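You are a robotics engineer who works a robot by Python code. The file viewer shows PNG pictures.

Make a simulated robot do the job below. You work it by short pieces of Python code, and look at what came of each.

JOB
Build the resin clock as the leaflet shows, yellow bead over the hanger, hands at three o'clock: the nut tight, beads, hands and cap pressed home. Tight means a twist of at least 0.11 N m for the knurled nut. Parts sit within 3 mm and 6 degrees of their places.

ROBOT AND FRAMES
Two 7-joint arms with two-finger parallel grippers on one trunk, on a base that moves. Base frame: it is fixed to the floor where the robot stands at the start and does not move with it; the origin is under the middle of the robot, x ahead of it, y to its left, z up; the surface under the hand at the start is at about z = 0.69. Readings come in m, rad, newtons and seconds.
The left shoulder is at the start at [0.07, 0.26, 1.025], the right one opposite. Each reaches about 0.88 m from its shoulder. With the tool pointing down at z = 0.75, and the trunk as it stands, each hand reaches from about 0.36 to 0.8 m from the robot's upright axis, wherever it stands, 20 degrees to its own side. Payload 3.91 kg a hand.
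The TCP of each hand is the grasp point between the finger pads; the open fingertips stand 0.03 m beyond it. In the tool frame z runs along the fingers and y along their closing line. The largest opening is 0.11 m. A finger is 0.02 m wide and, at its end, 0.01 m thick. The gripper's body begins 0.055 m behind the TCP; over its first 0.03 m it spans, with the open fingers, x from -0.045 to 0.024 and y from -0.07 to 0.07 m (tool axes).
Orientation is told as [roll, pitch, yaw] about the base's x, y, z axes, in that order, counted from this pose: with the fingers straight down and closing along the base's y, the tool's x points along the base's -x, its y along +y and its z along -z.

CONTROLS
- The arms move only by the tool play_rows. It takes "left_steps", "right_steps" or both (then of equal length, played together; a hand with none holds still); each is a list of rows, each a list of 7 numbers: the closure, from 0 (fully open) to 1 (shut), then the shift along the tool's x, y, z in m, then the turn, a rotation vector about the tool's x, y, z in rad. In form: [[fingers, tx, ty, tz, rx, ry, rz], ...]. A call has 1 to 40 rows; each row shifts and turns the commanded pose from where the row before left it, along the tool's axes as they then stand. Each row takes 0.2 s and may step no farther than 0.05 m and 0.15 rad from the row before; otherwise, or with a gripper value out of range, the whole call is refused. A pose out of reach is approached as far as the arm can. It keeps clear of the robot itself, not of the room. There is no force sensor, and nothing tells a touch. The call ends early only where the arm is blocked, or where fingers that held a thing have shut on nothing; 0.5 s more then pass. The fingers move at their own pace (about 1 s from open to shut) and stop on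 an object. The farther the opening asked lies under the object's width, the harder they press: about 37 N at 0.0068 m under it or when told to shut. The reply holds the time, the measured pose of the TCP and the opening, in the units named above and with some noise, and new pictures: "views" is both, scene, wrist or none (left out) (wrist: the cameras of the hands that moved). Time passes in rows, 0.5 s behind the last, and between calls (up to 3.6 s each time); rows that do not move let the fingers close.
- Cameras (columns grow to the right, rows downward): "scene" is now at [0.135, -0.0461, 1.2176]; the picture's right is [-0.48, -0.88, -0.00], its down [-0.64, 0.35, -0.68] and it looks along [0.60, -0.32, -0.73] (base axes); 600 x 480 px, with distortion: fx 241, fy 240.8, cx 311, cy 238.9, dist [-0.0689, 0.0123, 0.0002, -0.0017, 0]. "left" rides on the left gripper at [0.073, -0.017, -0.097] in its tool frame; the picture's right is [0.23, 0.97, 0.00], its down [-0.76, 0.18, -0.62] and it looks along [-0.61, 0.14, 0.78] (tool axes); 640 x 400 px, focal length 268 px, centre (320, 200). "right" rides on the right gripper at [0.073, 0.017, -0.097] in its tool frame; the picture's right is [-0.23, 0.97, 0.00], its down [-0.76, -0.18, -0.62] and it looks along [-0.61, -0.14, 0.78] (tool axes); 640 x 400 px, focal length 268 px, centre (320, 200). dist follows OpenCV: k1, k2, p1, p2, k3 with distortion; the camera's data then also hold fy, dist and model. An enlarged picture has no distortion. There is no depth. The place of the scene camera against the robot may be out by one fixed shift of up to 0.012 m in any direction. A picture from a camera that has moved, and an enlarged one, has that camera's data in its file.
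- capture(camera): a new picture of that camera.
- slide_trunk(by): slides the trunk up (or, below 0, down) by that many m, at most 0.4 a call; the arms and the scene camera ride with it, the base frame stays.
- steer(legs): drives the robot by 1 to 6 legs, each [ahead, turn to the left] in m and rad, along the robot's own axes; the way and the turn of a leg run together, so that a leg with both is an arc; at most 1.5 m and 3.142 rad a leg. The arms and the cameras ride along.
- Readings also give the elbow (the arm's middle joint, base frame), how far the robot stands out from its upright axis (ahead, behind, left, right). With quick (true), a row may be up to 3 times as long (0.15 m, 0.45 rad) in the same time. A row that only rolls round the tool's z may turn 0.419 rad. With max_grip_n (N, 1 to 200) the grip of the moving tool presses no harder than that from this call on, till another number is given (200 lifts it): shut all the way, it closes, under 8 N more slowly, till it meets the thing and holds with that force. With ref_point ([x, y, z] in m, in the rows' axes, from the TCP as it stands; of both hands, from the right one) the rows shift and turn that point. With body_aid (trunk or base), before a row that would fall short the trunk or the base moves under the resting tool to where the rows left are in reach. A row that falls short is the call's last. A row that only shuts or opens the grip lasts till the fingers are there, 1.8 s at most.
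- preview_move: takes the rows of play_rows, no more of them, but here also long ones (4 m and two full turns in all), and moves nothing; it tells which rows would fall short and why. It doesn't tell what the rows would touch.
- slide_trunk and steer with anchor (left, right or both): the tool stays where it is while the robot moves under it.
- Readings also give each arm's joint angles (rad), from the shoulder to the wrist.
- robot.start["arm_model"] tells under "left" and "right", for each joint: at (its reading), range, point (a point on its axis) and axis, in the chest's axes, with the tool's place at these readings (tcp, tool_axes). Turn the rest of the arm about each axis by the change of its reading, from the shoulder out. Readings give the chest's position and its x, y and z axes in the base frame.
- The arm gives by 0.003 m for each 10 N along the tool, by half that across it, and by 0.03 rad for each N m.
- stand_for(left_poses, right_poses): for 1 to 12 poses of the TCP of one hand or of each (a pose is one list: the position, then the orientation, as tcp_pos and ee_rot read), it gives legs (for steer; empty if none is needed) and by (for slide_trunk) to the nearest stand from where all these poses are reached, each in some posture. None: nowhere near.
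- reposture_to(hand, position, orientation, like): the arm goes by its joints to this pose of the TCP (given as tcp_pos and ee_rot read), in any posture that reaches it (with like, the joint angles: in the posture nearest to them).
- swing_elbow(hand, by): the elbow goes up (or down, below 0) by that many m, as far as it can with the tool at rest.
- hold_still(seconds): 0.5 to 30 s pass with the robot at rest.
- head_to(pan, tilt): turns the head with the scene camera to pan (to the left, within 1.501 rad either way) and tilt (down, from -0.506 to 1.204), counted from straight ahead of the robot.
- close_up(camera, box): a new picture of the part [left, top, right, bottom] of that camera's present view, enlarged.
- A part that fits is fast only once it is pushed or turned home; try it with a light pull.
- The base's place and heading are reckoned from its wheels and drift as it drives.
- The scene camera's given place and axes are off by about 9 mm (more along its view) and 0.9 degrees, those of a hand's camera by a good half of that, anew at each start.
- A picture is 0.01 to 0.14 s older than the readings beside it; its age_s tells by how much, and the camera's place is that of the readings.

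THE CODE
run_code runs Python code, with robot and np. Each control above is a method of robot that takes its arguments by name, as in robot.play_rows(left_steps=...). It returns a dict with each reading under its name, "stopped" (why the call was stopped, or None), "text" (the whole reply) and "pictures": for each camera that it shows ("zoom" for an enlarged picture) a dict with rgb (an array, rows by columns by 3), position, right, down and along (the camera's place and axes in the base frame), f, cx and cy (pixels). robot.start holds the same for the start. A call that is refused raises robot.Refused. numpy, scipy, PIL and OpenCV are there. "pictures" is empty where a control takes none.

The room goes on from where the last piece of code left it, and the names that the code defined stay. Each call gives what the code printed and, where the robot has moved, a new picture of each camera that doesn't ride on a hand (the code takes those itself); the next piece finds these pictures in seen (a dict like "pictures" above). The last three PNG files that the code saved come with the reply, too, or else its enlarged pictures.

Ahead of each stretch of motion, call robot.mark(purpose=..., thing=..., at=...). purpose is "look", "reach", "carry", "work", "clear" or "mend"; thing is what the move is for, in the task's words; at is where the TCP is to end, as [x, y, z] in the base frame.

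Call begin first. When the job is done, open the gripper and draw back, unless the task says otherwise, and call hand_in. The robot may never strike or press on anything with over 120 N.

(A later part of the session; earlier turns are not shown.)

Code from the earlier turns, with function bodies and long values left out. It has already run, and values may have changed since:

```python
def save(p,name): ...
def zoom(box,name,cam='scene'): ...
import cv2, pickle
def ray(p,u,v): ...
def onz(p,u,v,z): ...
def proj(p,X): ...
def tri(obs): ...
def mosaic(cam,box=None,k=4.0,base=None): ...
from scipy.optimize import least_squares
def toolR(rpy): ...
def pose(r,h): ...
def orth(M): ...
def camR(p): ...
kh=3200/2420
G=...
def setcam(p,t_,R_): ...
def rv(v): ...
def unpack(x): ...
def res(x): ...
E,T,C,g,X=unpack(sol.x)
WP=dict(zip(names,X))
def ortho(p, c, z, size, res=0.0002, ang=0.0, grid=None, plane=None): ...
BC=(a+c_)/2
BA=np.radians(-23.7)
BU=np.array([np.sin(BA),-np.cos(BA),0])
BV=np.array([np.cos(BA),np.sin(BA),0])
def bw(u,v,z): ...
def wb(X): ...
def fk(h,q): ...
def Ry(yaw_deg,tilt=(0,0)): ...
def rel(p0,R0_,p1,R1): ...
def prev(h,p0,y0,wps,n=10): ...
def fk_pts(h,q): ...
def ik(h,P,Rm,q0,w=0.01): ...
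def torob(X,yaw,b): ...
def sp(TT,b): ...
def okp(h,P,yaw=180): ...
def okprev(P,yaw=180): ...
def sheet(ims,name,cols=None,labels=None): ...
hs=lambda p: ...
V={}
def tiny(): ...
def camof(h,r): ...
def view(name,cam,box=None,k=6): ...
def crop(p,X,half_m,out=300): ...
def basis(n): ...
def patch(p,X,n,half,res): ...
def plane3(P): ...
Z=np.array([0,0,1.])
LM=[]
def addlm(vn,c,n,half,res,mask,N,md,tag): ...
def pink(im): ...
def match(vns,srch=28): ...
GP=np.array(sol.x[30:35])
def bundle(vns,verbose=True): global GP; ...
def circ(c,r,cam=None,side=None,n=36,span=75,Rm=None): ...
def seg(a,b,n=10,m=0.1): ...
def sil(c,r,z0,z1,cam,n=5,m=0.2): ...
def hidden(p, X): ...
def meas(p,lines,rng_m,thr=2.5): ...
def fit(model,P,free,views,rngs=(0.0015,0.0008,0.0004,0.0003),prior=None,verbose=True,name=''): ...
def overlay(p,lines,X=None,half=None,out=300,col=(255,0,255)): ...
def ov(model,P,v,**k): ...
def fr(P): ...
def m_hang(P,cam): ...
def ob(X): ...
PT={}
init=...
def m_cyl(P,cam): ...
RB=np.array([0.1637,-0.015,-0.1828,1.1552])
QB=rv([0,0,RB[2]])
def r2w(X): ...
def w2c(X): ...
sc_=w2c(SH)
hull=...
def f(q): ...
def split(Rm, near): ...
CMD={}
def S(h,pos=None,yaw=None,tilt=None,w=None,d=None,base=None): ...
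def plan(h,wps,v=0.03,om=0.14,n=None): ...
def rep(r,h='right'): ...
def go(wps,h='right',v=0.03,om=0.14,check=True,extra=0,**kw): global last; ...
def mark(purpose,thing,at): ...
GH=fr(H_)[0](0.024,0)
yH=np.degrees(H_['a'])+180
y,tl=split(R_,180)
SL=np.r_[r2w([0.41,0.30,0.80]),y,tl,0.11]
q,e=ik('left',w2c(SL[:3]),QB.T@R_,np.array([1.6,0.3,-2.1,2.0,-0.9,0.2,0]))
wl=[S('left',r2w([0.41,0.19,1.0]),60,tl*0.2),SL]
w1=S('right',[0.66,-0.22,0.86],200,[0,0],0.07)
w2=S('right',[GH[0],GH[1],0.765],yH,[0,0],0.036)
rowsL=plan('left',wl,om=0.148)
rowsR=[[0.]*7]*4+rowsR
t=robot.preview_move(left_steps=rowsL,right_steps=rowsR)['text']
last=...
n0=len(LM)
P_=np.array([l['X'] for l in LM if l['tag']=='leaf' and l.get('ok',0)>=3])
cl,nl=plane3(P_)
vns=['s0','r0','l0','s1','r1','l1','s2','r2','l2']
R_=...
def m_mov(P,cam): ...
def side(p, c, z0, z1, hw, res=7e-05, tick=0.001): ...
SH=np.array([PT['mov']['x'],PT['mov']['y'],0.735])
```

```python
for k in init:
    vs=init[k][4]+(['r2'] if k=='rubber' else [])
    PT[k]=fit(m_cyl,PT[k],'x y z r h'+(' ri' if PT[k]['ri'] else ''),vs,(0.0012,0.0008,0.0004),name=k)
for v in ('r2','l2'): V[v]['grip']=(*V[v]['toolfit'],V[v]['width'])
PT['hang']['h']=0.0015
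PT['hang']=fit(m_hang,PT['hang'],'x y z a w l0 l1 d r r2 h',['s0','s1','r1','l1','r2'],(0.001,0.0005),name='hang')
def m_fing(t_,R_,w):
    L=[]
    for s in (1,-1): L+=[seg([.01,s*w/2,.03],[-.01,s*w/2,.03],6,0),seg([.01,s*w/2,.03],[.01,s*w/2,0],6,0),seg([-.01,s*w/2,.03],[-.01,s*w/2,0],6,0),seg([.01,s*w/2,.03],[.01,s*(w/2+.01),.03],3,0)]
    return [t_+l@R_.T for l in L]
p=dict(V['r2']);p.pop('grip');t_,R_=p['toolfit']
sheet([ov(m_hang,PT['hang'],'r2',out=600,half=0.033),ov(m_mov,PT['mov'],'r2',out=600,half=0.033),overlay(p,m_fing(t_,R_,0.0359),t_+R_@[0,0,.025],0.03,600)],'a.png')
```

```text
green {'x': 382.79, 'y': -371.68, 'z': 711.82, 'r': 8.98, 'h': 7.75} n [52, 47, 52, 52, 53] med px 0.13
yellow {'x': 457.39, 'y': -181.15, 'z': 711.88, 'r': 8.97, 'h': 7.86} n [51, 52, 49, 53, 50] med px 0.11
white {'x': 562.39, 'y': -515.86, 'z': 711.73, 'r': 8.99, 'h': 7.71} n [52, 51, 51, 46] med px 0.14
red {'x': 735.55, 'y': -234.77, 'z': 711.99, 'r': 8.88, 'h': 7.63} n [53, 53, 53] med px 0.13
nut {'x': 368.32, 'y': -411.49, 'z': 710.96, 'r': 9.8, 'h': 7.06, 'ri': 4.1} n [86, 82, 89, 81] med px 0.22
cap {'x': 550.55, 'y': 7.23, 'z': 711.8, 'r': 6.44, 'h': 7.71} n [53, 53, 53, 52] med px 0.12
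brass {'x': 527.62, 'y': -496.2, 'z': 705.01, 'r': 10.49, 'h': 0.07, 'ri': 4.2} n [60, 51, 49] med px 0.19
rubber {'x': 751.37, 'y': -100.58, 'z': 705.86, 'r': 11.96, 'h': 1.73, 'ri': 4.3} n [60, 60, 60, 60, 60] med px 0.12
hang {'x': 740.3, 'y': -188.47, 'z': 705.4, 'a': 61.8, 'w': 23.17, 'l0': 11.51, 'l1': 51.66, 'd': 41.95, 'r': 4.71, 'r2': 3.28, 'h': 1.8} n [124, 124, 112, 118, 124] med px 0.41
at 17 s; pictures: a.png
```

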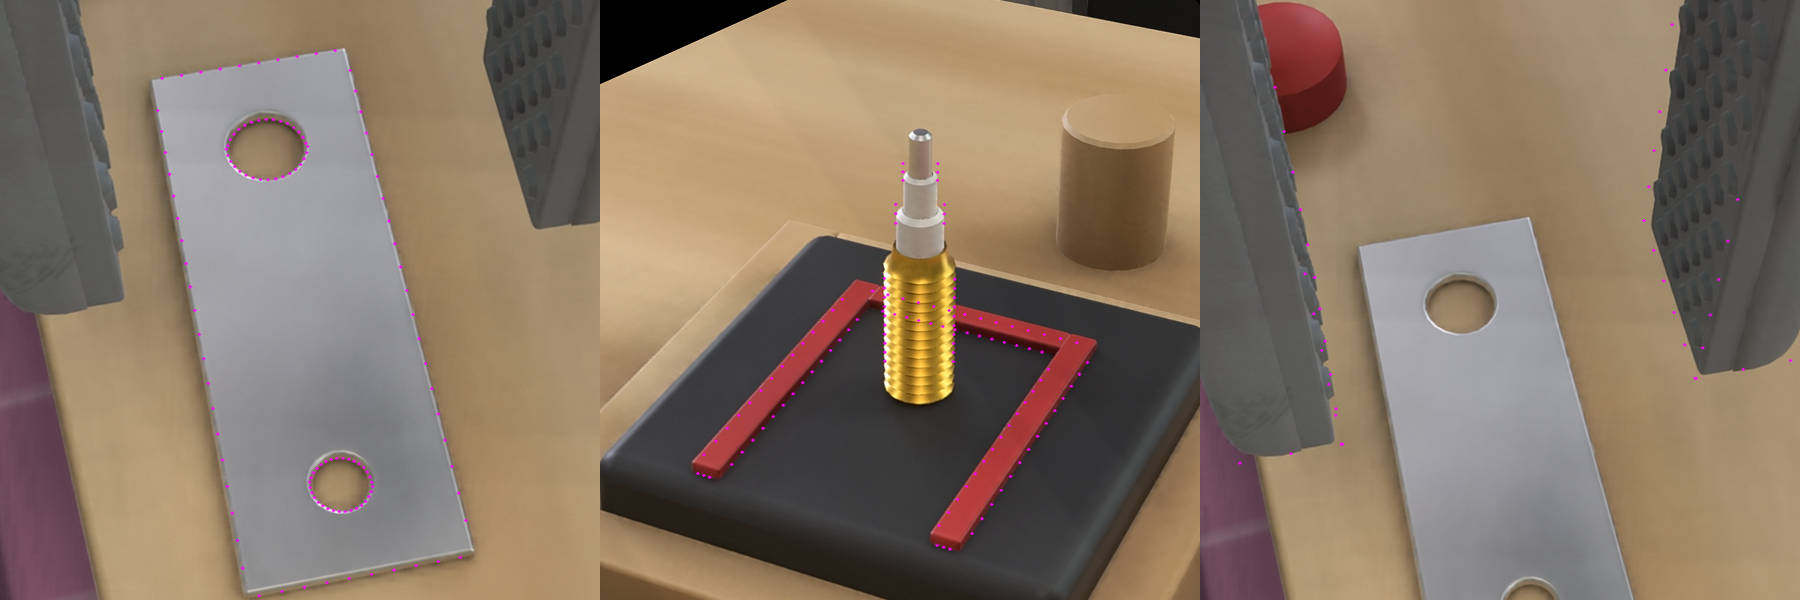

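```python
def m_mov(P,cam):
    c=[P['x'],P['y']];F,Rm=fr(P)
    L=sil(c,P['r0'],.724,.738,cam,10,.1)+sil(c,P['r1'],.7415,.745,cam,5)+sil(c,P['r2'],.7465,.7498,cam,5)+sil(c,P['r3'],.7512,.7548,cam,5)
    wo,wi,b=P['wo'],P['wi'],P['b'];a0,a1=wo,wi
    for (x0,y0,x1,y1,nx,ny) in ((-a0,wo,b,wo,0,1),(-a0,-wo,b,-wo,0,-1),(-a0,-wo,-a0,wo,-1,0),(-a1,wi,b,wi,0,-1),(-a1,-wi,b,-wi,0,1),(-a1,-wi,-a1,wi,1,0),(b,wi,b,wo,1,0),(b,-wi,b,-wo,1,0)):
        if (cam-SH)@(rv([0,0,BA])@[nx,ny,0])<0.03: L.append(seg(F(x0,y0),F(x1,y1),4 if x0==b else 14,0.3 if x0==b else 0.08))
    return L
P=dict(PT['mov']);P.update(z=.7234,r3=.00125,wo=.016,wi=.0125)
PT['mov']=fit(m_mov,P,'x y z a r0 r1 r2 r3 wo wi b',['r0','l0','s1','r1','l1','r2','l2','s2'],(0.0008,0.0005,0.0003),name='mov');SH=np.array([PT['mov']['x'],PT['mov']['y'],0.735])
for k,ang in (('pR',0),('pBR',45),('pBL',135),('pL',180),('pF',270)):
    X=SH+0.07*(BU*np.cos(np.radians(ang))+BV*np.sin(np.radians(ang)))
    if k=='pBR': X=ob(WP['postBR'])
    if k=='pBL': X=ob(WP['postBR']);X=X-2*BU*((X-SH)@BU)
    vs=['r0','s1','l1','l2']+(['r1'] if k!='pF' else [])
    P=fit(m_cyl,dict(x=X[0],y=X[1],z=.7235,r=.008,h=.02),'x y',vs,(0.003,0.002,0.001),verbose=False)
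    PT[k]=fit(m_cyl,P,'x y z r h',vs,(0.0012,0.0008,0.0004),name=k)
def state(v):
    t_,R_=V[v]['toolfit'];y,tl=split(R_,CMD['right'][3]);return np.r_[t_,y,tl,CMD['right'][6]]
BIAS=state('r2')-CMD['right'];print(BIAS)
ZB=0.7040
H_=PT['hang'];GH=fr(H_)[0](0.024,0);yH=np.degrees(H_['a'])+180
tg=S('right',[GH[0],GH[1],ZB+0.03-0.001],yH,[0,0],0.036)-BIAS
mark('reach','hanger',tg)
go([S('right',d=[0,0,0.006],base=tg),tg],v=[0.012,0.003])
def locate(v,items=(),lm=True,sig=(0.002,0.001),verbose=True,rngs=(0.002,0.001,0.0005,0.0003)):
    p=V[v];hand=p['cam']!='scene'
    if lm: match([v],14)
    L=[l for l in LM if lm and v in l['obs'] and l.get('ok',0)>=3 and l['tag'] in TAGS];LX=np.array([l['X'] for l in L]).reshape(-1,3);LU=np.array([l['obs'][v] for l in L]).reshape(-1,2)
    def mk(x):
        if not hand: return setcam(p,p['position']+x[:3],rv(x[3:])@camR(p))
        t_,R_=p['tool'][0]+x[:3],rv(x[3:])@p['tool'][1];q=setcam(p,t_+R_@E[p['cam']][0],R_@E[p['cam']][1]);q['toolfit']=(t_,R_);q['grip']=(t_,R_,p['width']);return q
    x=np.zeros(6)
    for rg in (rngs if items else (0.0003,)):
        q=mk(x);lines=[l for m,P in items for l in m(P,q['position'])];lines=[l for l in lines if ((l-q['position'])@q['along']).min()>0.02]
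        if lines: u,n,ok=meas(q,lines,rg);A=np.concatenate(lines)[ok];u,n=u[ok],n[ok]
        def f(x):
            q=mk(x);return np.r_[(proj(q,LX)-LU).ravel()*1.5,((proj(q,A)-u)*n).sum(1) if lines else [],x/np.repeat(sig if hand else (.05,.05),3)*0.7]
        s=least_squares(f,x,x_scale=1e-3,loss='soft_l1' if rg>0.0009 or not items else 'cauchy',f_scale=max(0.7,rg*1500));x=s.x
    V[v]=mk(x)
    if verbose: print(v,'lm',len(L),'edges',len(A) if lines else 0,'off reading',(x*1000).round(2),'med px',round(float(np.median(abs(s.fun))),2),('TCP',(state(v)[:6]*[1e3,1e3,1e3,1,1e3,1e3]).round(2)) if p['cam']=='right' else '')
TAGS={'mat','leaf','dial'}
POSTS=[(m_cyl,PT[k]) for k in ('pR','pBR','pBL','pL','pF')]
view('r3','right');locate('r3',[(m_mov,PT['mov']),(m_cyl,PT['rubber']),(m_cyl,PT['red']),(m_hang,PT['hang'])]+POSTS)
view('s3','scene',[255,200,355,280]);locate('s3')
sheet([crop(V[v],GH,0.04,600) for v in ('r3','s3')],'a.png')
```

```text
mov {'x': 610.86, 'y': -111.49, 'z': 723.37, 'a': -23.86, 'r0': 3.97, 'r1': 2.7, 'r2': 1.88, 'r3': 1.25, 'wo': 15.97, 'wi': 12.57, 'b': 24.92} n [99, 90, 97, 90, 87, 91, 97, 100] med px 0.23
pR {'x': 583.39, 'y': -173.54, 'z': 723.79, 'r': 7.9, 'h': 19.93} n [52, 51, 51, 40, 49] med px 0.26
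pBR {'x': 635.25, 'y': -174.87, 'z': 723.88, 'r': 7.92, 'h': 19.83} n [52, 46, 44, 36, 52] med px 0.26
pBL {'x': 674.11, 'y': -87.16, 'z': 723.91, 'r': 7.94, 'h': 19.82} n [47, 52, 50, 47, 52] med px 0.17
pL {'x': 638.29, 'y': -49.56, 'z': 723.85, 'r': 7.94, 'h': 19.83} n [53, 46, 49, 51, 51] med px 0.19
pF {'x': 548.85, 'y': -84.06, 'z': 723.77, 'r': 7.93, 'h': 19.88} n [46, 49, 50, 53] med px 0.2
[-0.00129575 -0.00116901  0.00046616 -0.11528869 -0.00248617  0.00489304  0.        ]
r t 18.3 stop None pos [ 753.  -166.5  734.5] -cmd [ 0.1 -0.3  2. ] yaw 241.86 -0.06 tilt [ 3.9 -5.5] w 35.9 q [ 1.48 -0.15 -2.22  0.85 -1.    0.33 -1.7 ] chest 1.1567
r3 lm 7 edges 404 off reading [-0.11 -0.46  1.33 -1.7  -0.84 -1.74] med px 0.54 ('TCP', array([ 752.89, -166.96,  735.83,  241.76,    2.16,   -6.32]))
s3 lm 25 edges 0 off reading [-0.08 -1.47 -3.2   3.07  0.16 -3.15] med px 0.11
at 18 s; pictures: scene, a.png
```

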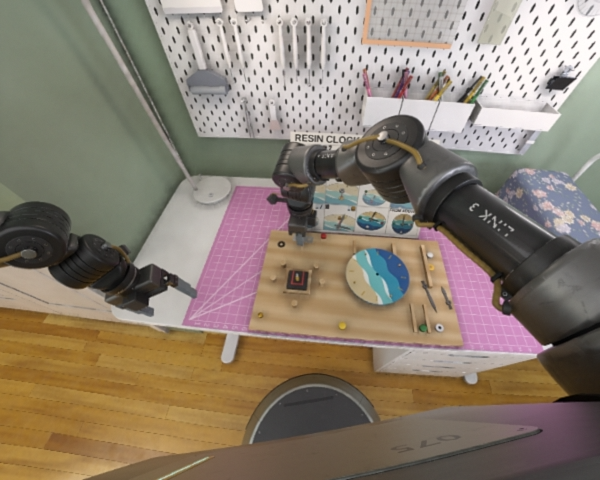

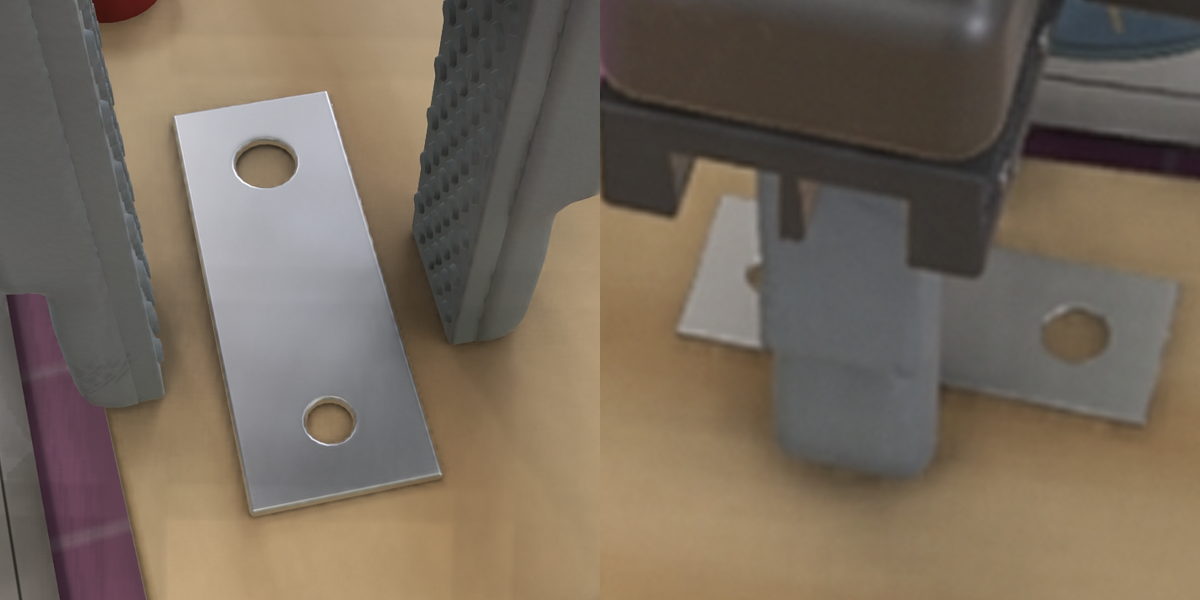

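```python
def pixcrop(p,uv,half=30,k=5):
    x,y=int(round(uv[0])),int(round(uv[1]));im=cv2.resize(p['rgb'][y-half:y+half,x-half:x+half],None,fx=k,fy=k,interpolation=cv2.INTER_CUBIC);return im,(x-half,y-half)
def toolcam(p,h='right'): q=setcam(p,*E[h]);q.pop('grip',None);return q
def m_pad(P,cam):
    # silhouette edges of both pads in the tool frame
    L=[];w=P['w']
    for s in (1,-1):
        y=P['y']+s*(w/2+P['o']);L+=[seg([P['x']+P['hw'],y,P['z']],[P['x']-P['hw'],y,P['z']],12,0.08),seg([P['x']+P['hw'],y+s*.0006,P['z']],[P['x']+P['hw'],y+s*.0028,P['z']],6,0)]
    return L
ims=[]
for v,w in (('r0',0.11),('r1',0.11),('r2',0.036),('r3',0.036)):
    P=fit(m_pad,dict(x=0,y=0,z=.03,o=.0004,hw=.0095,w=w),'x y o',[toolcam(V[v])],(0.001,0.0005,0.0003),name=v)
    if v in('r1','r2'):
        for s in (1,-1): ims.append(ov(m_pad,P,toolcam(V[v]),X=[0.003,s*(w/2+.003),.03],half=0.014,out=350))
sheet(ims,'a.png')
```

```text
r0 {'x': 0.17, 'y': 0.03, 'o': 0.01} n [36] med px 0.08
r1 {'x': 0.38, 'y': 0.03, 'o': 0.01} n [36] med px 0.12
r2 {'x': 0.32, 'y': -0.27, 'o': 0.19} n [33] med px 0.19
r3 {'x': 0.31, 'y': 0.02, 'o': 0.55} n [35] med px 0.29
at 18 s; pictures: a.png
```

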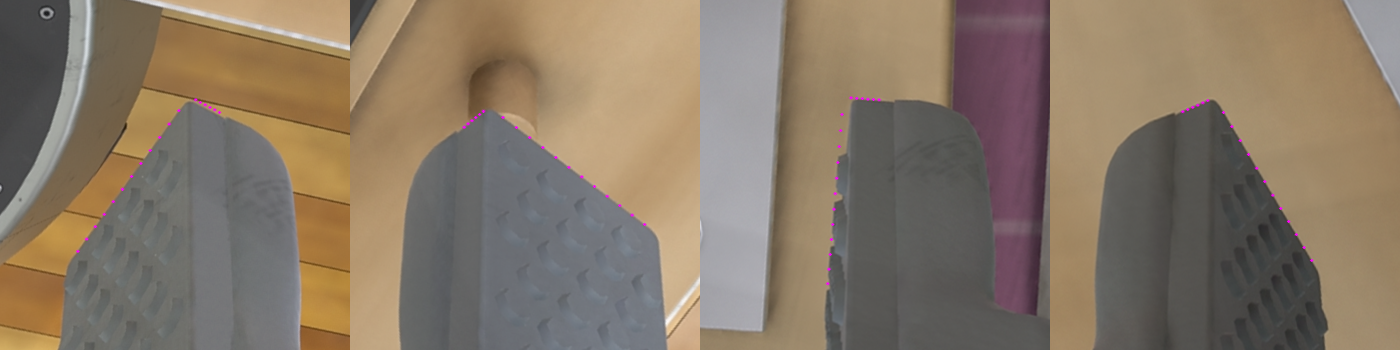

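```python
def bundle(vns,verbose=True):
    global GP
    L=[l for l in LM if sum(v in l['obs'] for v in vns)>=2]
    idx={v:[i for i,l in enumerate(L) if v in l['obs']] for v in vns};uv={v:np.array([L[i]['obs'][v] for i in idx[v]]).reshape(-1,2) for v in vns}
    nv=len(vns);E0=dict(E)
    def cams(x):
        E_={h:(E0[h][0]+x[i*6:i*6+3],rv(x[i*6+3:i*6+6])@E0[h][1]) for i,h in enumerate(('left','right'))};out={};tl={}
        for k,v in enumerate(vns):
            p=V[v];d=x[20+6*k:26+6*k]
            if p['cam']=='scene': out[v]=(p['position']+d[:3],rv(d[3:])@camR(p))
            else:
                t_,R_=p['tool'];t_=t_+d[:3];R_=rv(d[3:])@R_
                if p.get('old'): Q=rv([0,0,x[14]]);t_=Q@t_+[x[12],x[13],0];R_=Q@R_
                tl[v]=(t_,R_);out[v]=(t_+R_@E_[p['cam']][0],R_@E_[p['cam']][1])
        return E_,out,tl
    def pj(p,c,X): d=(X-c[0])@c[1];return d[...,:2]/d[...,2:]*p['f']+[p['cx'],p['cy']]
    def rc(x,X):
        E_,c,tl=cams(x);r=[((pj(V[v],c[v],X[idx[v]])-uv[v])/0.3).ravel() for v in vns]
        sx,sz,a,b,hw=x[15:20];o=0.0558
        g={'s0':[sx,-a,sz],'s1':[sx,-b,sz],'s2':[sx,b,sz],'s3':[sx,a,sz],'mn':[hw,-o,.03],'mf':[-hw,-o,.03],'pn':[hw,o,.03],'pf':[-hw,o,.03]}
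        for h,v in (('left','l0'),('right','r0')):
            for n,q in G[h[0]].items(): r.append((pj(V[v],E_[h],np.array(g[n]))-np.array(q)*kh)/(2 if n[0]=='s' else 3))
        for k,v in enumerate(vns):
            r.append(x[20+6*k:26+6*k]/([.05]*6 if V[v]['cam']=='scene' else [.0006]*3+[.0012]*3))
        r.append([(hw-.0097)/.0007,x[12]/.01,x[13]/.01,x[14]/.02]);return np.concatenate(r)
    x=np.zeros(20+6*nv);x[15:20]=GP;X=np.array([l['X'] for l in L]);pid=np.repeat(np.concatenate([idx[v] for v in vns]).astype(int),2);no=len(pid)
    for it in range(12):
        r=rc(x,X);w=np.ones(len(r))
        if it>1: w[:no]=1/np.sqrt(1+(r[:no]/2)**2)
        J=np.zeros((len(r),len(x)+X.size))
        for j in range(len(x)): d=x.copy();d[j]+=1e-6;J[:,j]=(rc(d,X)-r)/1e-6
        for j in range(3): d=X.copy();d[:,j]+=1e-6;J[np.arange(no),len(x)+pid*3+j]=(rc(x,d)-r)[:no]/1e-6
        J*=w[:,None];H=J.T@J+np.eye(J.shape[1])*1e2;s=np.linalg.solve(H,-J.T@(r*w));x+=s[:len(x)];X+=s[len(x):].reshape(-1,3)
    E_,c,tl=cams(x);E.update(E_);GP=x[15:20]
    for l,Xi in zip(L,X): l['X']=Xi;l['ok']=len(l['obs'])
    for k,v in enumerate(vns):
        V[v]=setcam(V[v],*c[v])
        if v in tl: V[v]['toolfit']=tl[v];V[v]['grip']=(*tl[v],V[v].get('width',0.11))
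        if verbose: print(v,len(idx[v]),(x[20+6*k:26+6*k]*1000).round(1))
    print('median px',np.median(abs(r[:no]))*0.3,'E',[(E[h][0]*1000).round(2) for h in E],'dE',(x[:12]*1000).round(1))
vns+=['r3','s3'];bundle(vns)
for tag in ('mat','dial','leaf'):
    P_=np.array([l['X'] for l in LM if l['tag']==tag and l.get('ok',0)>=3]);c_,n_=plane3(P_);print(tag,len(P_),wb(c_),n_.round(4),np.std((P_-c_)@n_)*1000)
for k in init:
    vs=init[k][4]+(['r2','r3'] if k=='rubber' else [])
    PT[k]=fit(m_cyl,PT[k],'x y z',vs,(0.0015,0.001,0.0006,0.0003),name=k)
for k in ('pR','pBR','pBL','pL','pF'): PT[k]=fit(m_cyl,PT[k],'x y z',['r0','s1','l1','l2']+(['r1','r2'] if k!='pF' else []),(0.0015,0.001,0.0006,0.0004),name=k)
PT['mov']=fit(m_mov,PT['mov'],'x y z a',['r0','l0','s1','r1','l1','r2','l2','s2'],(0.0012,0.0008,0.0005,0.0003),name='mov');SH=np.array([PT['mov']['x'],PT['mov']['y'],0.735])
PT['hang']=fit(m_hang,PT['hang'],'x y z a',['s0','s1','r1','l1','r2'],(0.0012,0.0008,0.0005),name='hang')
POSTS=[(m_cyl,PT[k]) for k in ('pR','pBR','pBL','pL','pF')]
print(state('r3'),state('r2'))
```

```text
s0 160 [-0.7 -0.2  1.5  0.1 -0.2  1.1]
r0 86 [ 0.1 -0.  -0.2  0.3 -0.6  0.9]
l0 50 [-0.1  0.  -0.5 -0.2  0.4 -1.1]
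s1 173 [-0.5 -0.1  1.8  0.2 -0.2  1. ]
r1 51 [-0.1  0.3  0.7  0.5 -0.3  0.8]
l1 116 [-0.1 -0.3 -0.1  0.1  0.3 -1.3]
s2 75 [-0.5 -0.2  1.8  0.3 -0.2  1.1]
r2 16 [ 0.2  0.3 -0.7  0.9 -1.2 -0.3]
l2 21 [-0.2  0.4 -0.2 -0.8  1.4  1.7]
r3 7 [ 0.  -0.7  1.  -0.1  0.9 -0.9]
s3 26 [-0.5 -0.1  1.8  0.2 -0.2  1. ]
median px 0.04027010084894301 E [array([  76.75,  -19.89, -104.74]), array([ 74.29,  15.25, -93.72])] dE [ 0.8 -0.3 -1.5  0.  -0.5 -0.8  0.8  0.2 -1.5  0.   0.1 -0.1]
mat 119 [  4.3  22.6 692.5] [ 0.0011 -0.0005  1.    ] 0.3282784519345661
dial 17 [ 47.    8.1 721.3] [0.0196 0.0459 0.9988] 0.08339768743125044
leaf 33 [-60.4 196.  738.4] [-0.7928  0.3498  0.499 ] 0.058841533184112255
green {'x': 382.92, 'y': -372.11, 'z': 712.56} n [52, 47, 52, 53, 53] med px 0.14
yellow {'x': 457.46, 'y': -181.21, 'z': 712.59} n [51, 52, 49, 53, 50] med px 0.13
white {'x': 562.93, 'y': -516.32, 'z': 712.5} n [52, 51, 50, 46] med px 0.14
red {'x': 736.14, 'y': -234.64, 'z': 712.77} n [53, 53, 53] med px 0.13
nut {'x': 368.46, 'y': -411.98, 'z': 711.71} n [86, 82, 89, 81] med px 0.22
cap {'x': 550.59, 'y': 7.58, 'z': 712.53} n [53, 53, 53, 52] med px 0.12
brass {'x': 528.1, 'y': -496.67, 'z': 705.77} n [60, 51, 49] med px 0.16
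rubber {'x': 751.8, 'y': -100.11, 'z': 706.69} n [26, 60, 60, 60, 60, 60] med px 0.34
pR {'x': 583.63, 'y': -173.41, 'z': 724.55} n [51, 50, 51, 38, 49, 52] med px 0.39
pBR {'x': 635.66, 'y': -174.67, 'z': 724.54} n [52, 49, 46, 35, 52, 40] med px 0.26
pBL {'x': 674.53, 'y': -86.65, 'z': 724.61} n [46, 52, 51, 45, 52, 53] med px 0.36
pL {'x': 638.6, 'y': -49.14, 'z': 724.55} n [53, 46, 48, 51, 51, 43] med px 0.26
pF {'x': 548.98, 'y': -83.9, 'z': 724.5} n [46, 49, 51, 53] med px 0.2
mov {'x': 611.18, 'y': -111.2, 'z': 724.07, 'a': -23.9} n [100, 75, 87, 89, 84, 92, 97, 91] med px 0.29
hang {'x': 740.89, 'y': -188.21, 'z': 706.19, 'a': 61.89} n [124, 124, 105, 124, 124] med px 0.44
[  0.75304251  -0.1671626    0.73553076 241.80257042   0.00381287  -0.00453682   0.036     ] [  0.75103599  -0.16814657   0.76514306 241.77921316  -0.00213543   0.00379811   0.036     ]
at 18 s; pictures: none, as the robot has not moved
```

```python
ZB=0.7047
def statics(*ks): return [(m_mov,PT['mov'])]+POSTS+[(m_cyl,PT[k]) for k in ks]
locate('r3',statics('rubber','red')+[(m_hang,PT['hang'])],lm=False);locate('r2',statics('rubber','red')+[(m_hang,PT['hang'])],lm=False)
def grip(w,n=None,h='right'):
    global last
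    last=robot.play_rows(**{h+'_steps':[[float(np.clip(1-w/0.11,0,1))]+[0.]*6]},**({'max_grip_n':n} if n else {}));CMD[h][6]=w;rep(last,h)
mark('reach','hanger',CMD['right'])
grip(0.0,10)
view('r4','right');locate('r4',statics('rubber','red'),lm=False)
P=fit(m_hang,PT['hang'],'x y a',['r4'],(0.002,0.001,0.0005),name='hang')
sheet([ov(m_hang,P,'r4',out=600,half=0.035)],'a.png')
```

```text
r3 lm 0 edges 395 off reading [-0.01 -0.63  0.93 -2.   -1.96 -0.8 ] med px 0.46 ('TCP', array([ 752.99, -167.13,  735.43,  241.81,    1.87,   -7.44]))
r2 lm 0 edges 537 off reading [ 0.11  0.33 -0.69 -1.25 -1.87  1.34] med px 0.41 ('TCP', array([ 750.91, -168.07,  765.11,  241.87,   -4.24,    3.13]))
r t 19.7 stop None pos [ 754.  -166.1  735.7] -cmd [1.1 0.1 3.2] yaw 241.74 -0.17 tilt [1.4 0.4] w 23.6 q [ 1.48 -0.16 -2.23  0.84 -1.    0.34 -1.71] chest 1.1567
r4 lm 0 edges 261 off reading [-1.47 -0.26 -0.47 -1.7  -2.09  2.23] med px 0.35 ('TCP', array([ 752.53, -166.36,  735.23,  241.87,   -0.35,   -1.68]))
hang {'x': 740.77, 'y': -188.15, 'a': 61.68} n [99] med px 0.5
at 20 s; pictures: scene, a.png
```

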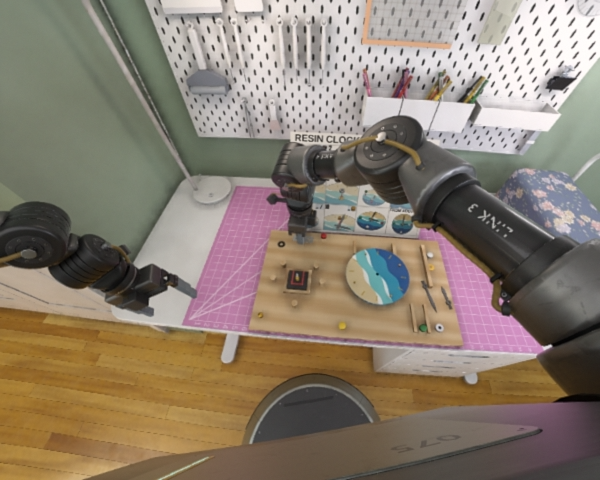

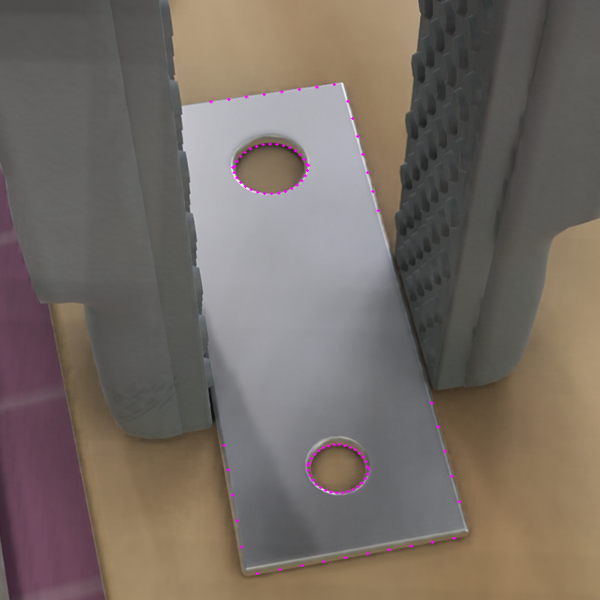

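```python
t_,R_=V['r4']['toolfit'];hT=R_.T@(fr(P)[0](0,0)-t_);aT=np.degrees(P['a'])-state('r4')[3];print(hT*1000,aT)
A12=np.degrees(PT['mov']['a']);yP=A12-aT
def over(X,offT,yaw,z,tilt=(0,0)):
    p_=np.array([X[0],X[1],0.])-Ry(yaw,tilt)@offT;p_[2]=z;return S('right',p_,yaw,tilt)
tg=over(SH,hT,yP,0.791)
c0=CMD['right'].copy();mid=(c0+tg)/2;mid[2]=0.791
mark('carry','hanger',[tg[0],tg[1],0.755])
go([S('right',d=[0,0,0.018]),mid,tg],v=[0.007,0.025,0.015])
view('r5','right');locate('r5',statics('cap','yellow'))
view('l5','left',[450,90,600,200]);view('s5','scene',[250,230,350,310])
def fixcam(v,ref):
    V[v]=setcam(V[v],V[ref]['position'],camR(V[ref]))
def addgrip(vs,rv_):
    for v in vs: V[v]['grip']=V[rv_]['grip']
fixcam('l5','l2');fixcam('s5','s2');addgrip(['l5','s5'],'r5')
t_,R_=V['r5']['toolfit'];X=t_+R_@hT;Q=dict(P);Q.update(x=X[0],y=X[1],z=X[2],a=np.radians(state('r5')[3]+aT),tx=0,ty=0);print(X*1000)
sheet([overlay(v,m_hang(Q,V[v]['position'])+m_mov(PT['mov'],V[v]['position']),X=SH+[0,0,0.015],half=0.035,out=500) for v in ('r5','l5','s5')],'a.png')
```

```text
[-24.77694231  -0.14450813  29.01972228] -180.19076957608866
r t 23.5 stop None pos [ 637.  -122.3  792.3] -cmd [ 3.2 -1.   1.3] yaw 156.02 -0.28 tilt [3.5 2.8] w 23.6 q [ 1.55  0.02 -1.91  1.56 -1.23 -0.01  0.2 ] chest 1.1554
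r5 lm 38 edges 275 off reading [-1.83 -0.    0.32 -0.45 -1.75  2.56] med px 0.52 ('TCP', array([ 635.17, -122.3 ,  792.62,  156.16,    3.  ,    1.1 ]))
[ 612.53473577 -112.06978109  763.65522277]
at 24 s; pictures: scene, a.png
```

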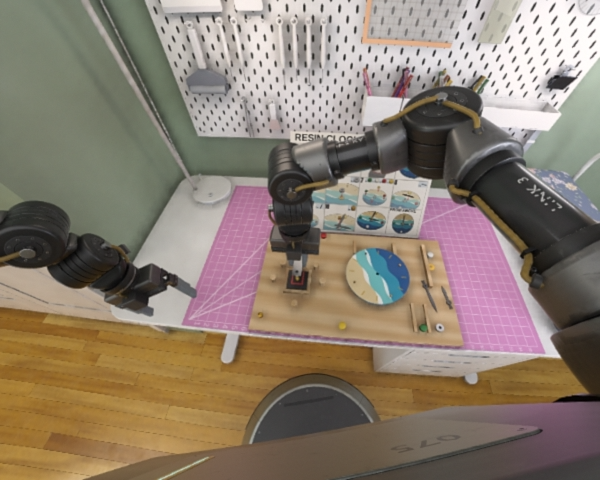

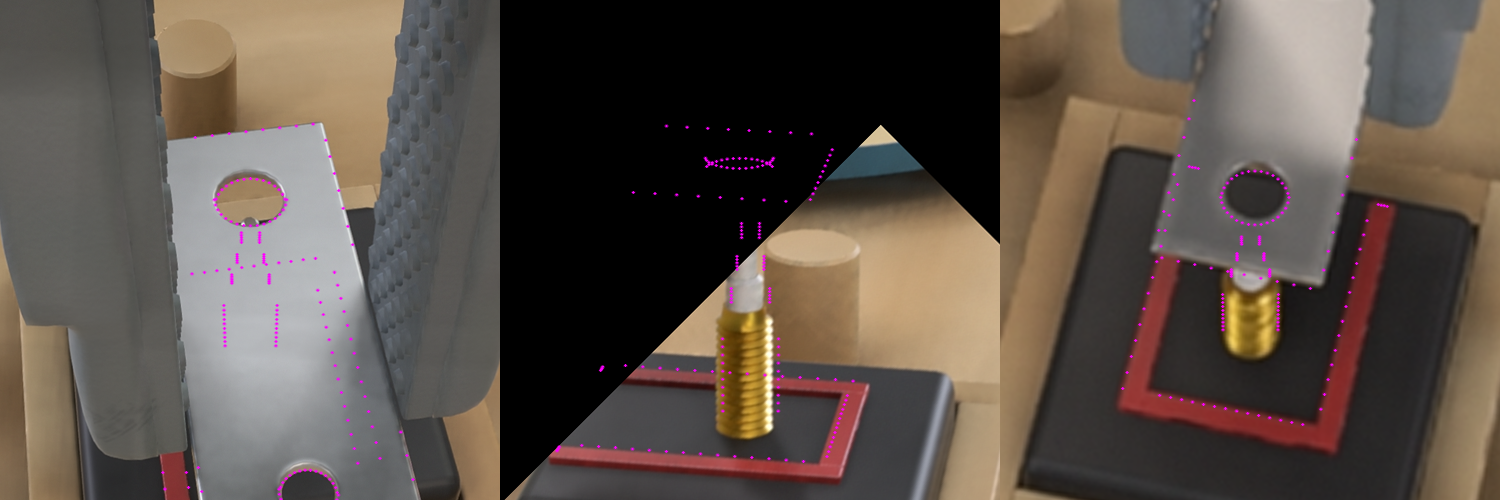

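```python
NV=[5]
def look(items,cams='rls',lm=True,rbox=None):
    NV[0]+=1;n=NV[0];out=[]
    for k in [k for k in V if k[0] in 'rls' and k[1:].isdigit() and 3<int(k[1:])<n-5 and k not in KEEP]: del V[k]
    view(f'r{n}','right',rbox);locate(f'r{n}',items,lm=lm);out.append(f'r{n}')
    if 'l' in cams:
        v=f'l{n}';view(v,'left',[440,50,640,235]);V[v]['grip']=V[f'r{n}']['grip'];V[v]['cam']='scene';locate(v,items,lm=lm,rngs=(0.003,0.002,0.001,0.0005,0.0003));out.append(v)
    if 's' in cams:
        v=f's{n}';view(v,'scene',[215,215,495,360]);V[v]=setcam(V[v],V['s2']['position'],camR(V['s2']));V[v]['grip']=V[f'r{n}']['grip'];locate(v,items,lm=True);out.append(v)
    return out
KEEP=set()
def corr(v,des):
    # command that brings the tool to des, from the error seen in view v
    s=des-(state(v)-CMD['right']);s[4:6]=des[4:6];return s
tg=corr('r5',over(SH,hT,yP,0.7755))
go([S('right',d=[0,0,0.009],base=tg),tg],v=0.004)
vs=look(statics('cap','yellow'))
def inhand(v,offT): t_,R_=V[v]['toolfit'];return t_+R_@offT
X=inhand(vs[0],hT);Q.update(x=X[0],y=X[1],z=X[2],a=np.radians(state(vs[0])[3]+aT));print(X*1000,SH*1000)
Q=fit(m_hang,Q,'x y z a',vs,(0.001,0.0006,0.0004),name='hang')
sheet([overlay(v,m_hang(Q,V[v]['position'])+m_mov(PT['mov'],V[v]['position'])[:8],X=SH+[0,0,0.008],half=0.02,out=400) for v in vs],'a.png')
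```

```text
r t 24.9 stop None pos [ 634.6 -119.6  774.1] -cmd [2.2 0.7 0.2] yaw 156.13 -0.29 tilt [3.  1.9] w 23.6 q [ 1.52  0.01 -1.93  1.53 -1.21 -0.03  0.18] chest 1.1554
r6 lm 27 edges 269 off reading [-1.93 -0.65  0.76  0.35  0.79  1.43] med px 0.58 ('TCP', array([ 632.67, -120.25,  774.86,  156.21,    3.39,    2.73]))
l6 lm 11 edges 317 off reading [-0.23 -0.18 -0.09  0.43  1.14 -1.29] med px 0.25 
s6 lm 123 edges 353 off reading [ 0.04 -0.24 -1.06  0.32 -0.24  0.48] med px 0.17 
[ 609.97455534 -110.02736269  745.93260974] [ 611.18250963 -111.1973479   735.        ]
hang {'x': 610.15, 'y': -109.99, 'z': 746.51, 'a': -24.57} n [96, 51, 52] med px 0.78
at 25 s; pictures: scene, a.png
```

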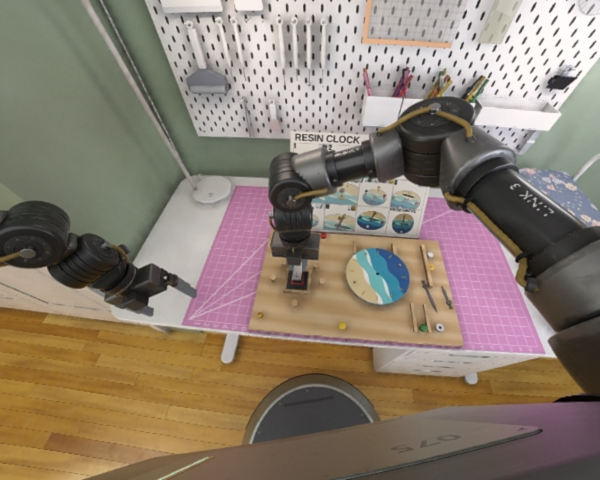

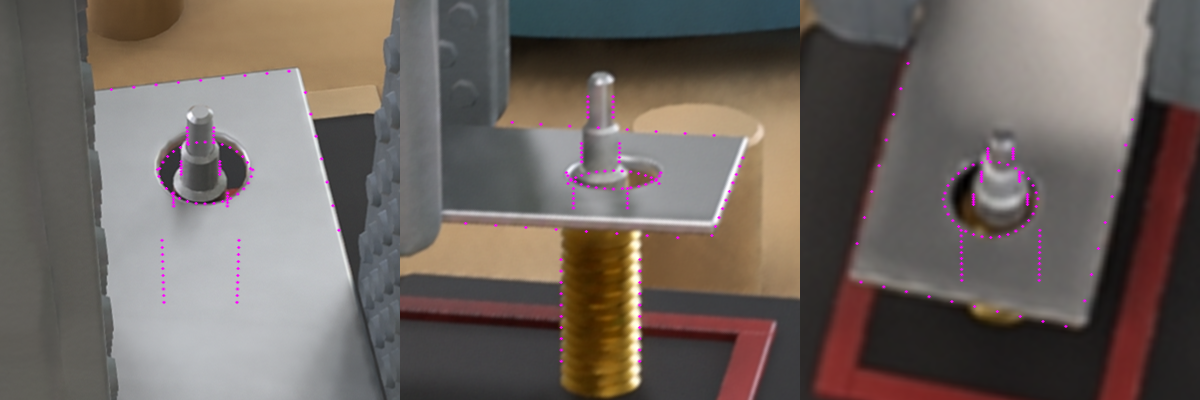

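```python
t_,R_=V[vs[0]]['toolfit'];hT=R_.T@(np.array([Q['x'],Q['y'],Q['z']])-t_);print(hT)
tg=corr(vs[0],over(SH,hT,yP,0.7705))
go([S('right',d=[0,0,0.002],base=tg),tg],v=0.002)
vs=look(statics('cap','yellow'),'rl')
X=inhand(vs[0],hT);Q.update(x=X[0],y=X[1],z=X[2],a=np.radians(state(vs[0])[3]+aT));print((X-SH)*1000,(state(vs[0])-CMD['right'])[:3]*1000)
sheet([overlay(v,m_hang(Q,V[v]['position'])+m_mov(PT['mov'],V[v]['position'])[:8],X=SH+[0,0,0.008],half=0.02,out=400) for v in vs],'a.png')
```

```text
[-0.02463251 -0.00024706  0.02844649]
r t 25.9 stop None pos [ 634.3 -121.5  769.4] -cmd [ 0.9 -0.1 -0.1] yaw 156.13 -0.37 tilt [3.9 3.8] w 23.6 q [ 1.51  0.01 -1.93  1.52 -1.2  -0.04  0.18] chest 1.1554
r7 lm 28 edges 269 off reading [-0.51 -0.09  1.23 -0.42 -0.65  0.76] med px 0.53 ('TCP', array([ 633.79, -121.59,  770.63,  156.17,    3.42,    3.11]))
l7 lm 12 edges 334 off reading [-0.21 -0.13 -0.1  -0.57  1.19 -1.33] med px 0.25 
[ 0.08463699 -0.1178138   7.29300911] [ 0.37059193 -0.23097989  1.11006017]
at 26 s; pictures: scene, a.png
```

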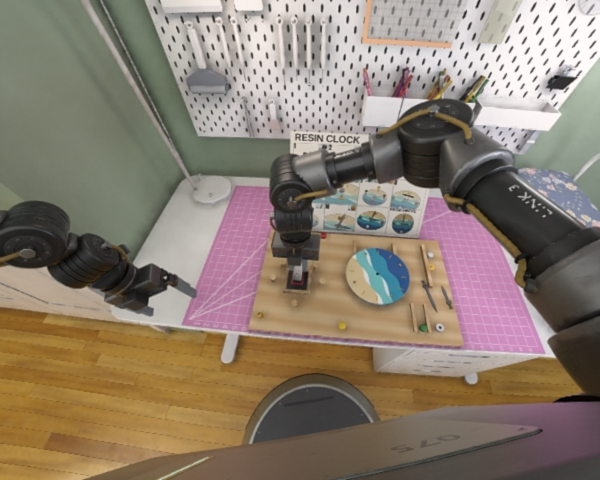

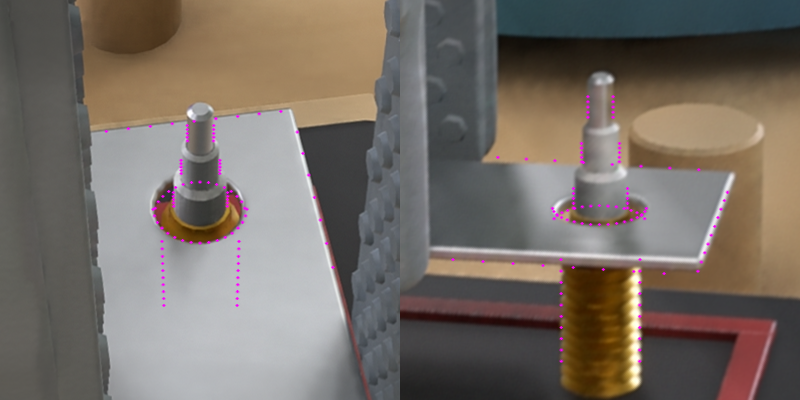

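```python
tg=S('right',yaw=CMD['right'][3]+0.2);tg[2]=0.7537
go([S('right',d=[0,0,0.003],base=tg),tg],v=[0.005,0.002])
mark('clear','hanger',tg)
grip(0.034)
vs=look(statics('cap','yellow'),'rl')
Q=dict(PT['hang']);Q.update(x=SH[0],y=SH[1],z=0.724,a=PT['mov']['a'],h=0.0012)
Q=fit(m_hang,Q,'x y z a',vs,(0.001,0.0006,0.0004),name='hang')
sheet([crop(V[v],SH+BV*0.015-[0,0,0.005],(0.045,0.035),600) for v in vs],'a.png')
```

```text
r t 27.1 stop None pos [ 635.  -120.2  753.7] -cmd [1.6 1.2 0. ] yaw 156.65 -0.05 tilt [ 2.5 -4.3] w 23.6 q [ 1.49  0.   -1.95  1.5  -1.18 -0.06  0.16] chest 1.1554
r t 27.7 stop None pos [ 635.2 -120.1  753.5] -cmd [ 1.8  1.3 -0.2] yaw 156.65 -0.05 tilt [ 2.5 -4.3] w 33.6 q [ 1.49  0.   -1.95  1.5  -1.18 -0.06  0.15] chest 1.1554
r8 lm 21 edges 306 off reading [-0.97 -0.57  1.6  -2.05 -0.62  0.9 ] med px 0.52 ('TCP', array([ 634.23, -120.67,  755.1 ,  156.7 ,    0.44,   -4.96]))
l8 lm 11 edges 306 off reading [-0.15 -0.05 -0.25 -0.54  2.12 -1.17] med px 0.3 
hang {'x': 611.47, 'y': -110.84, 'z': 724.26, 'a': -23.86} n [117, 70] med px 1.03
at 28 s; pictures: scene, a.png
```

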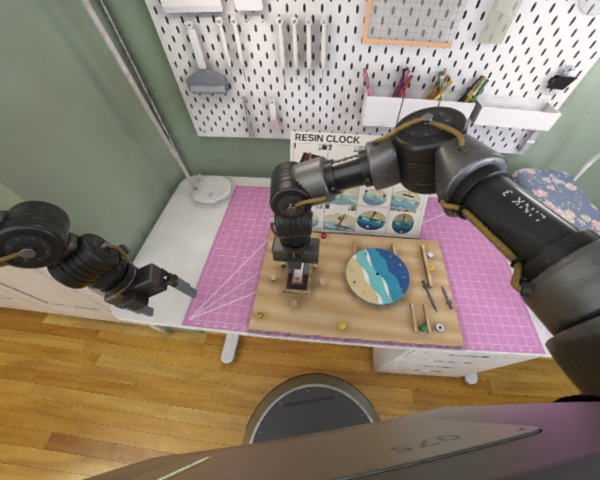

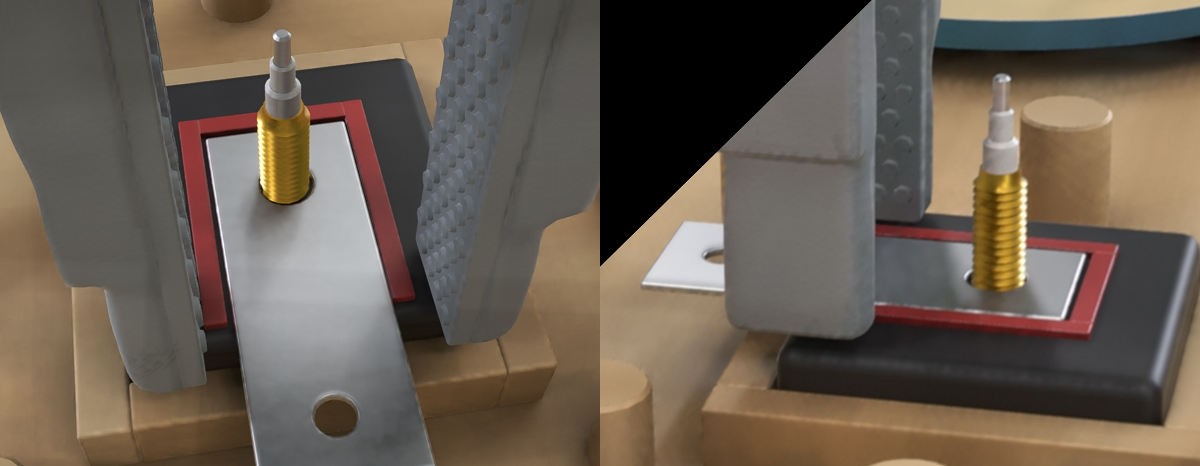

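```python
PT['hang2']=Q
W_=PT['rubber'];tg=S('right',[W_['x'],W_['y'],0.7328],156.3,[0,0],0.034)
c0=CMD['right'].copy();mid=c0*0.4+tg*0.6;mid[2]=0.772
mark('reach','rubber washer',tg)
go([S('right',d=[0.002,0,0.012]),mid,S('right',d=[0,0,0.009],base=tg),tg],v=[0.008,0.028,0.02,0.004])
grip(0.0,10)
vs=look(statics('red'),'r')
P=fit(m_cyl,PT['rubber'],'x y',vs,(0.002,0.001,0.0005,0.0003),name='rubber')
sheet([ov(m_cyl,P,vs[0],out=500,half=0.022)],'a.png')
```

```text
r t 30.0 stop None pos [ 752.5 -100.5  735.3] -cmd [ 0.7 -0.4  2.5] yaw 156.25 -0.05 tilt [2.2 0.1] w 33.4 q [ 1.41 -0.34 -2.17  0.58 -1.12  0.35 -0.3 ] chest 1.1555
r t 31.4 stop None pos [ 752.9 -100.2  735.3] -cmd [ 1.1 -0.1  2.5] yaw 156.25 -0.05 tilt [0.4 0.9] w 22.4 q [ 1.41 -0.34 -2.18  0.56 -1.12  0.36 -0.3 ] chest 1.1554
r9 lm 14 edges 31 off reading [-0.75 -0.37 -0.02 -0.78 -1.12 -2.47] med px 0.38 ('TCP', array([ 752.15, -100.57,  735.28,  156.1 ,   -0.38,   -0.2 ]))
rubber {'x': 752.14, 'y': -103.19} n [10] med px 0.78
at 31 s; pictures: scene, a.png
```

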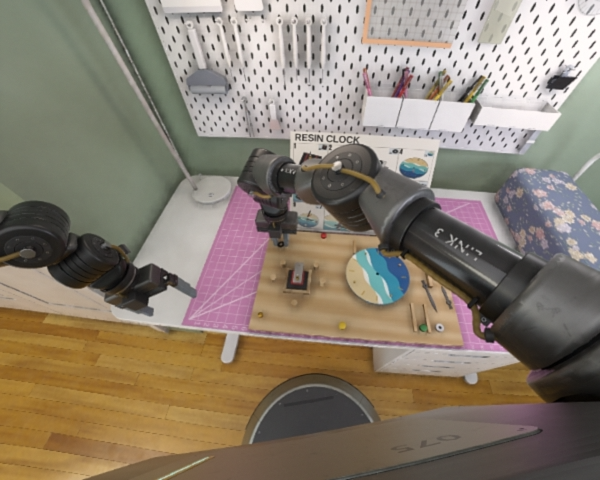

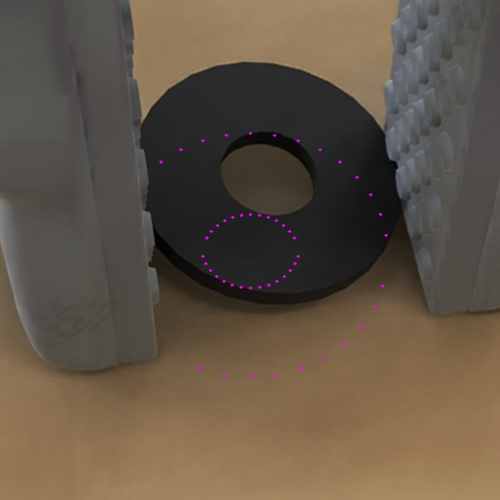

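```python
view('s9','scene',[215,215,495,360]);V['s9']=setcam(V['s9'],V['s2']['position'],camR(V['s2']));V['s9']['grip']=V['r9']['grip'];locate('s9',statics('red'))
view('l9','left',[540,0,640,130]);fixcam('l9','l8')
X=np.array([.752,-.1005,.708])
sheet([crop(V[v],X,0.025,500) for v in ('r9','s9','l9')],'a.png')
```

```text
s9 lm 75 edges 393 off reading [-0.1   0.26 -0.97 -0.2  -0.2   0.16] med px 0.21
at 31 s; pictures: a.png
```

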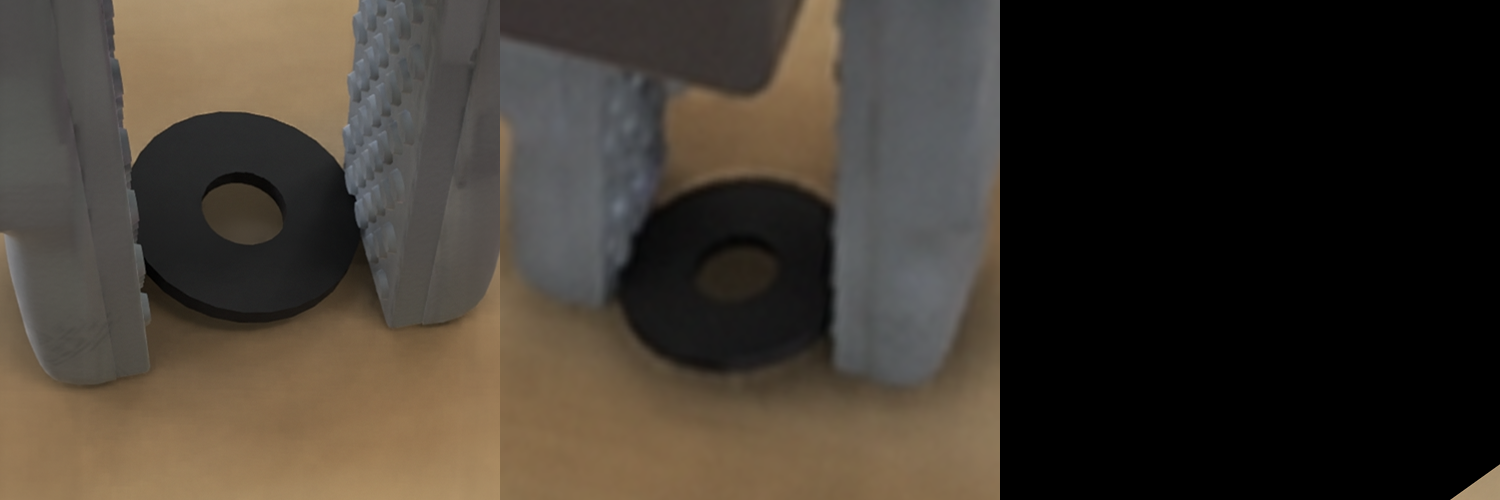

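```python
tg=S('right',w=0.028);tg[2]=0.7340
mark('mend','rubber washer',tg)
go([tg],v=0.001)
vs=look(statics('red'),'r')
P=fit(m_cyl,PT['rubber'],'x y',vs,(0.003,0.002,0.001,0.0005,0.0003),name='rubber');t_,R_=V[vs[0]]['toolfit'];print(R_.T@(np.array([P['x'],P['y'],P['z']])-t_)*1000)
sheet([ov(m_cyl,P,vs[0],out=400,half=0.022)],'a.png')
```

```text
r t 32.2 stop None pos [ 752.7 -100.6  735.3] -cmd [ 0.9 -0.5  1.3] yaw 156.25 -0.05 tilt [0.4 0.9] w 28.2 q [ 1.41 -0.34 -2.17  0.58 -1.12  0.36 -0.3 ] chest 1.1554
r10 lm 14 edges 32 off reading [-0.7  -0.31 -0.01 -0.76 -0.84 -1.87] med px 0.46 ('TCP', array([ 752.  , -100.91,  735.29,  156.14,   -0.36,    0.07]))
rubber {'x': 748.08, 'y': -99.44} n [60] med px 0.52
[-4.18392495  0.22201948 28.59399668]
at 32 s; pictures: scene, a.png
```

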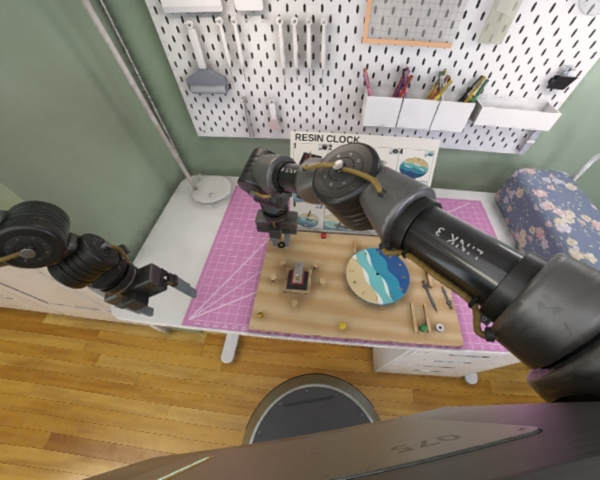

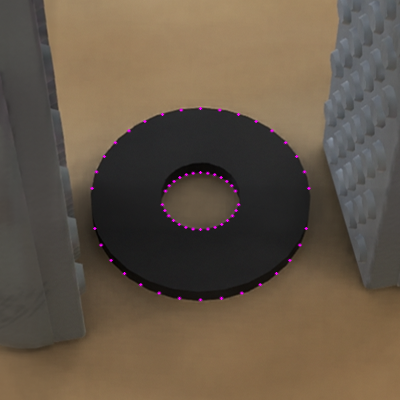

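```python
PT['rubber']=P
tg=S('right',[P['x']-0.0002,P['y']+0.0006,0.7345])
mark('mend','rubber washer',tg)
go([tg],v=0.002)
grip(0.0228,3)
vs=look(statics('red'),'r')
P=fit(m_cyl,PT['rubber'],'x y',vs,(0.003,0.002,0.001,0.0005,0.0003),name='rubber');t_,R_=V[vs[0]]['toolfit'];print(R_.T@(np.array([P['x'],P['y'],P['z']])-t_)*1000)
sheet([ov(m_cyl,P,vs[0],out=400,half=0.022)],'a.png')
```

```text
r t 33.1 stop None pos [749.2 -99.2 736.4] -cmd [ 1.3 -0.4  1.9] yaw 156.19 -0.11 tilt [0.4 0.9] w 28.2 q [ 1.42 -0.32 -2.14  0.62 -1.13  0.32 -0.28] chest 1.1554
r t 33.7 stop None pos [749.5 -99.  736.3] -cmd [ 1.6 -0.2  1.8] yaw 156.19 -0.11 tilt [0.4 0.9] w 21.9 q [ 1.42 -0.32 -2.15  0.62 -1.13  0.33 -0.28] chest 1.1554
r11 lm 17 edges 29 off reading [-1.09 -0.68  0.01 -0.96 -0.23 -2.24] med px 0.37 ('TCP', array([748.41, -99.68, 736.31, 156.06,  -0.55,   0.68]))
rubber {'x': 747.73, 'y': -99.77} n [48] med px 0.46
[-0.57226299  0.33498187 29.61544299]
at 34 s; pictures: scene, a.png
```

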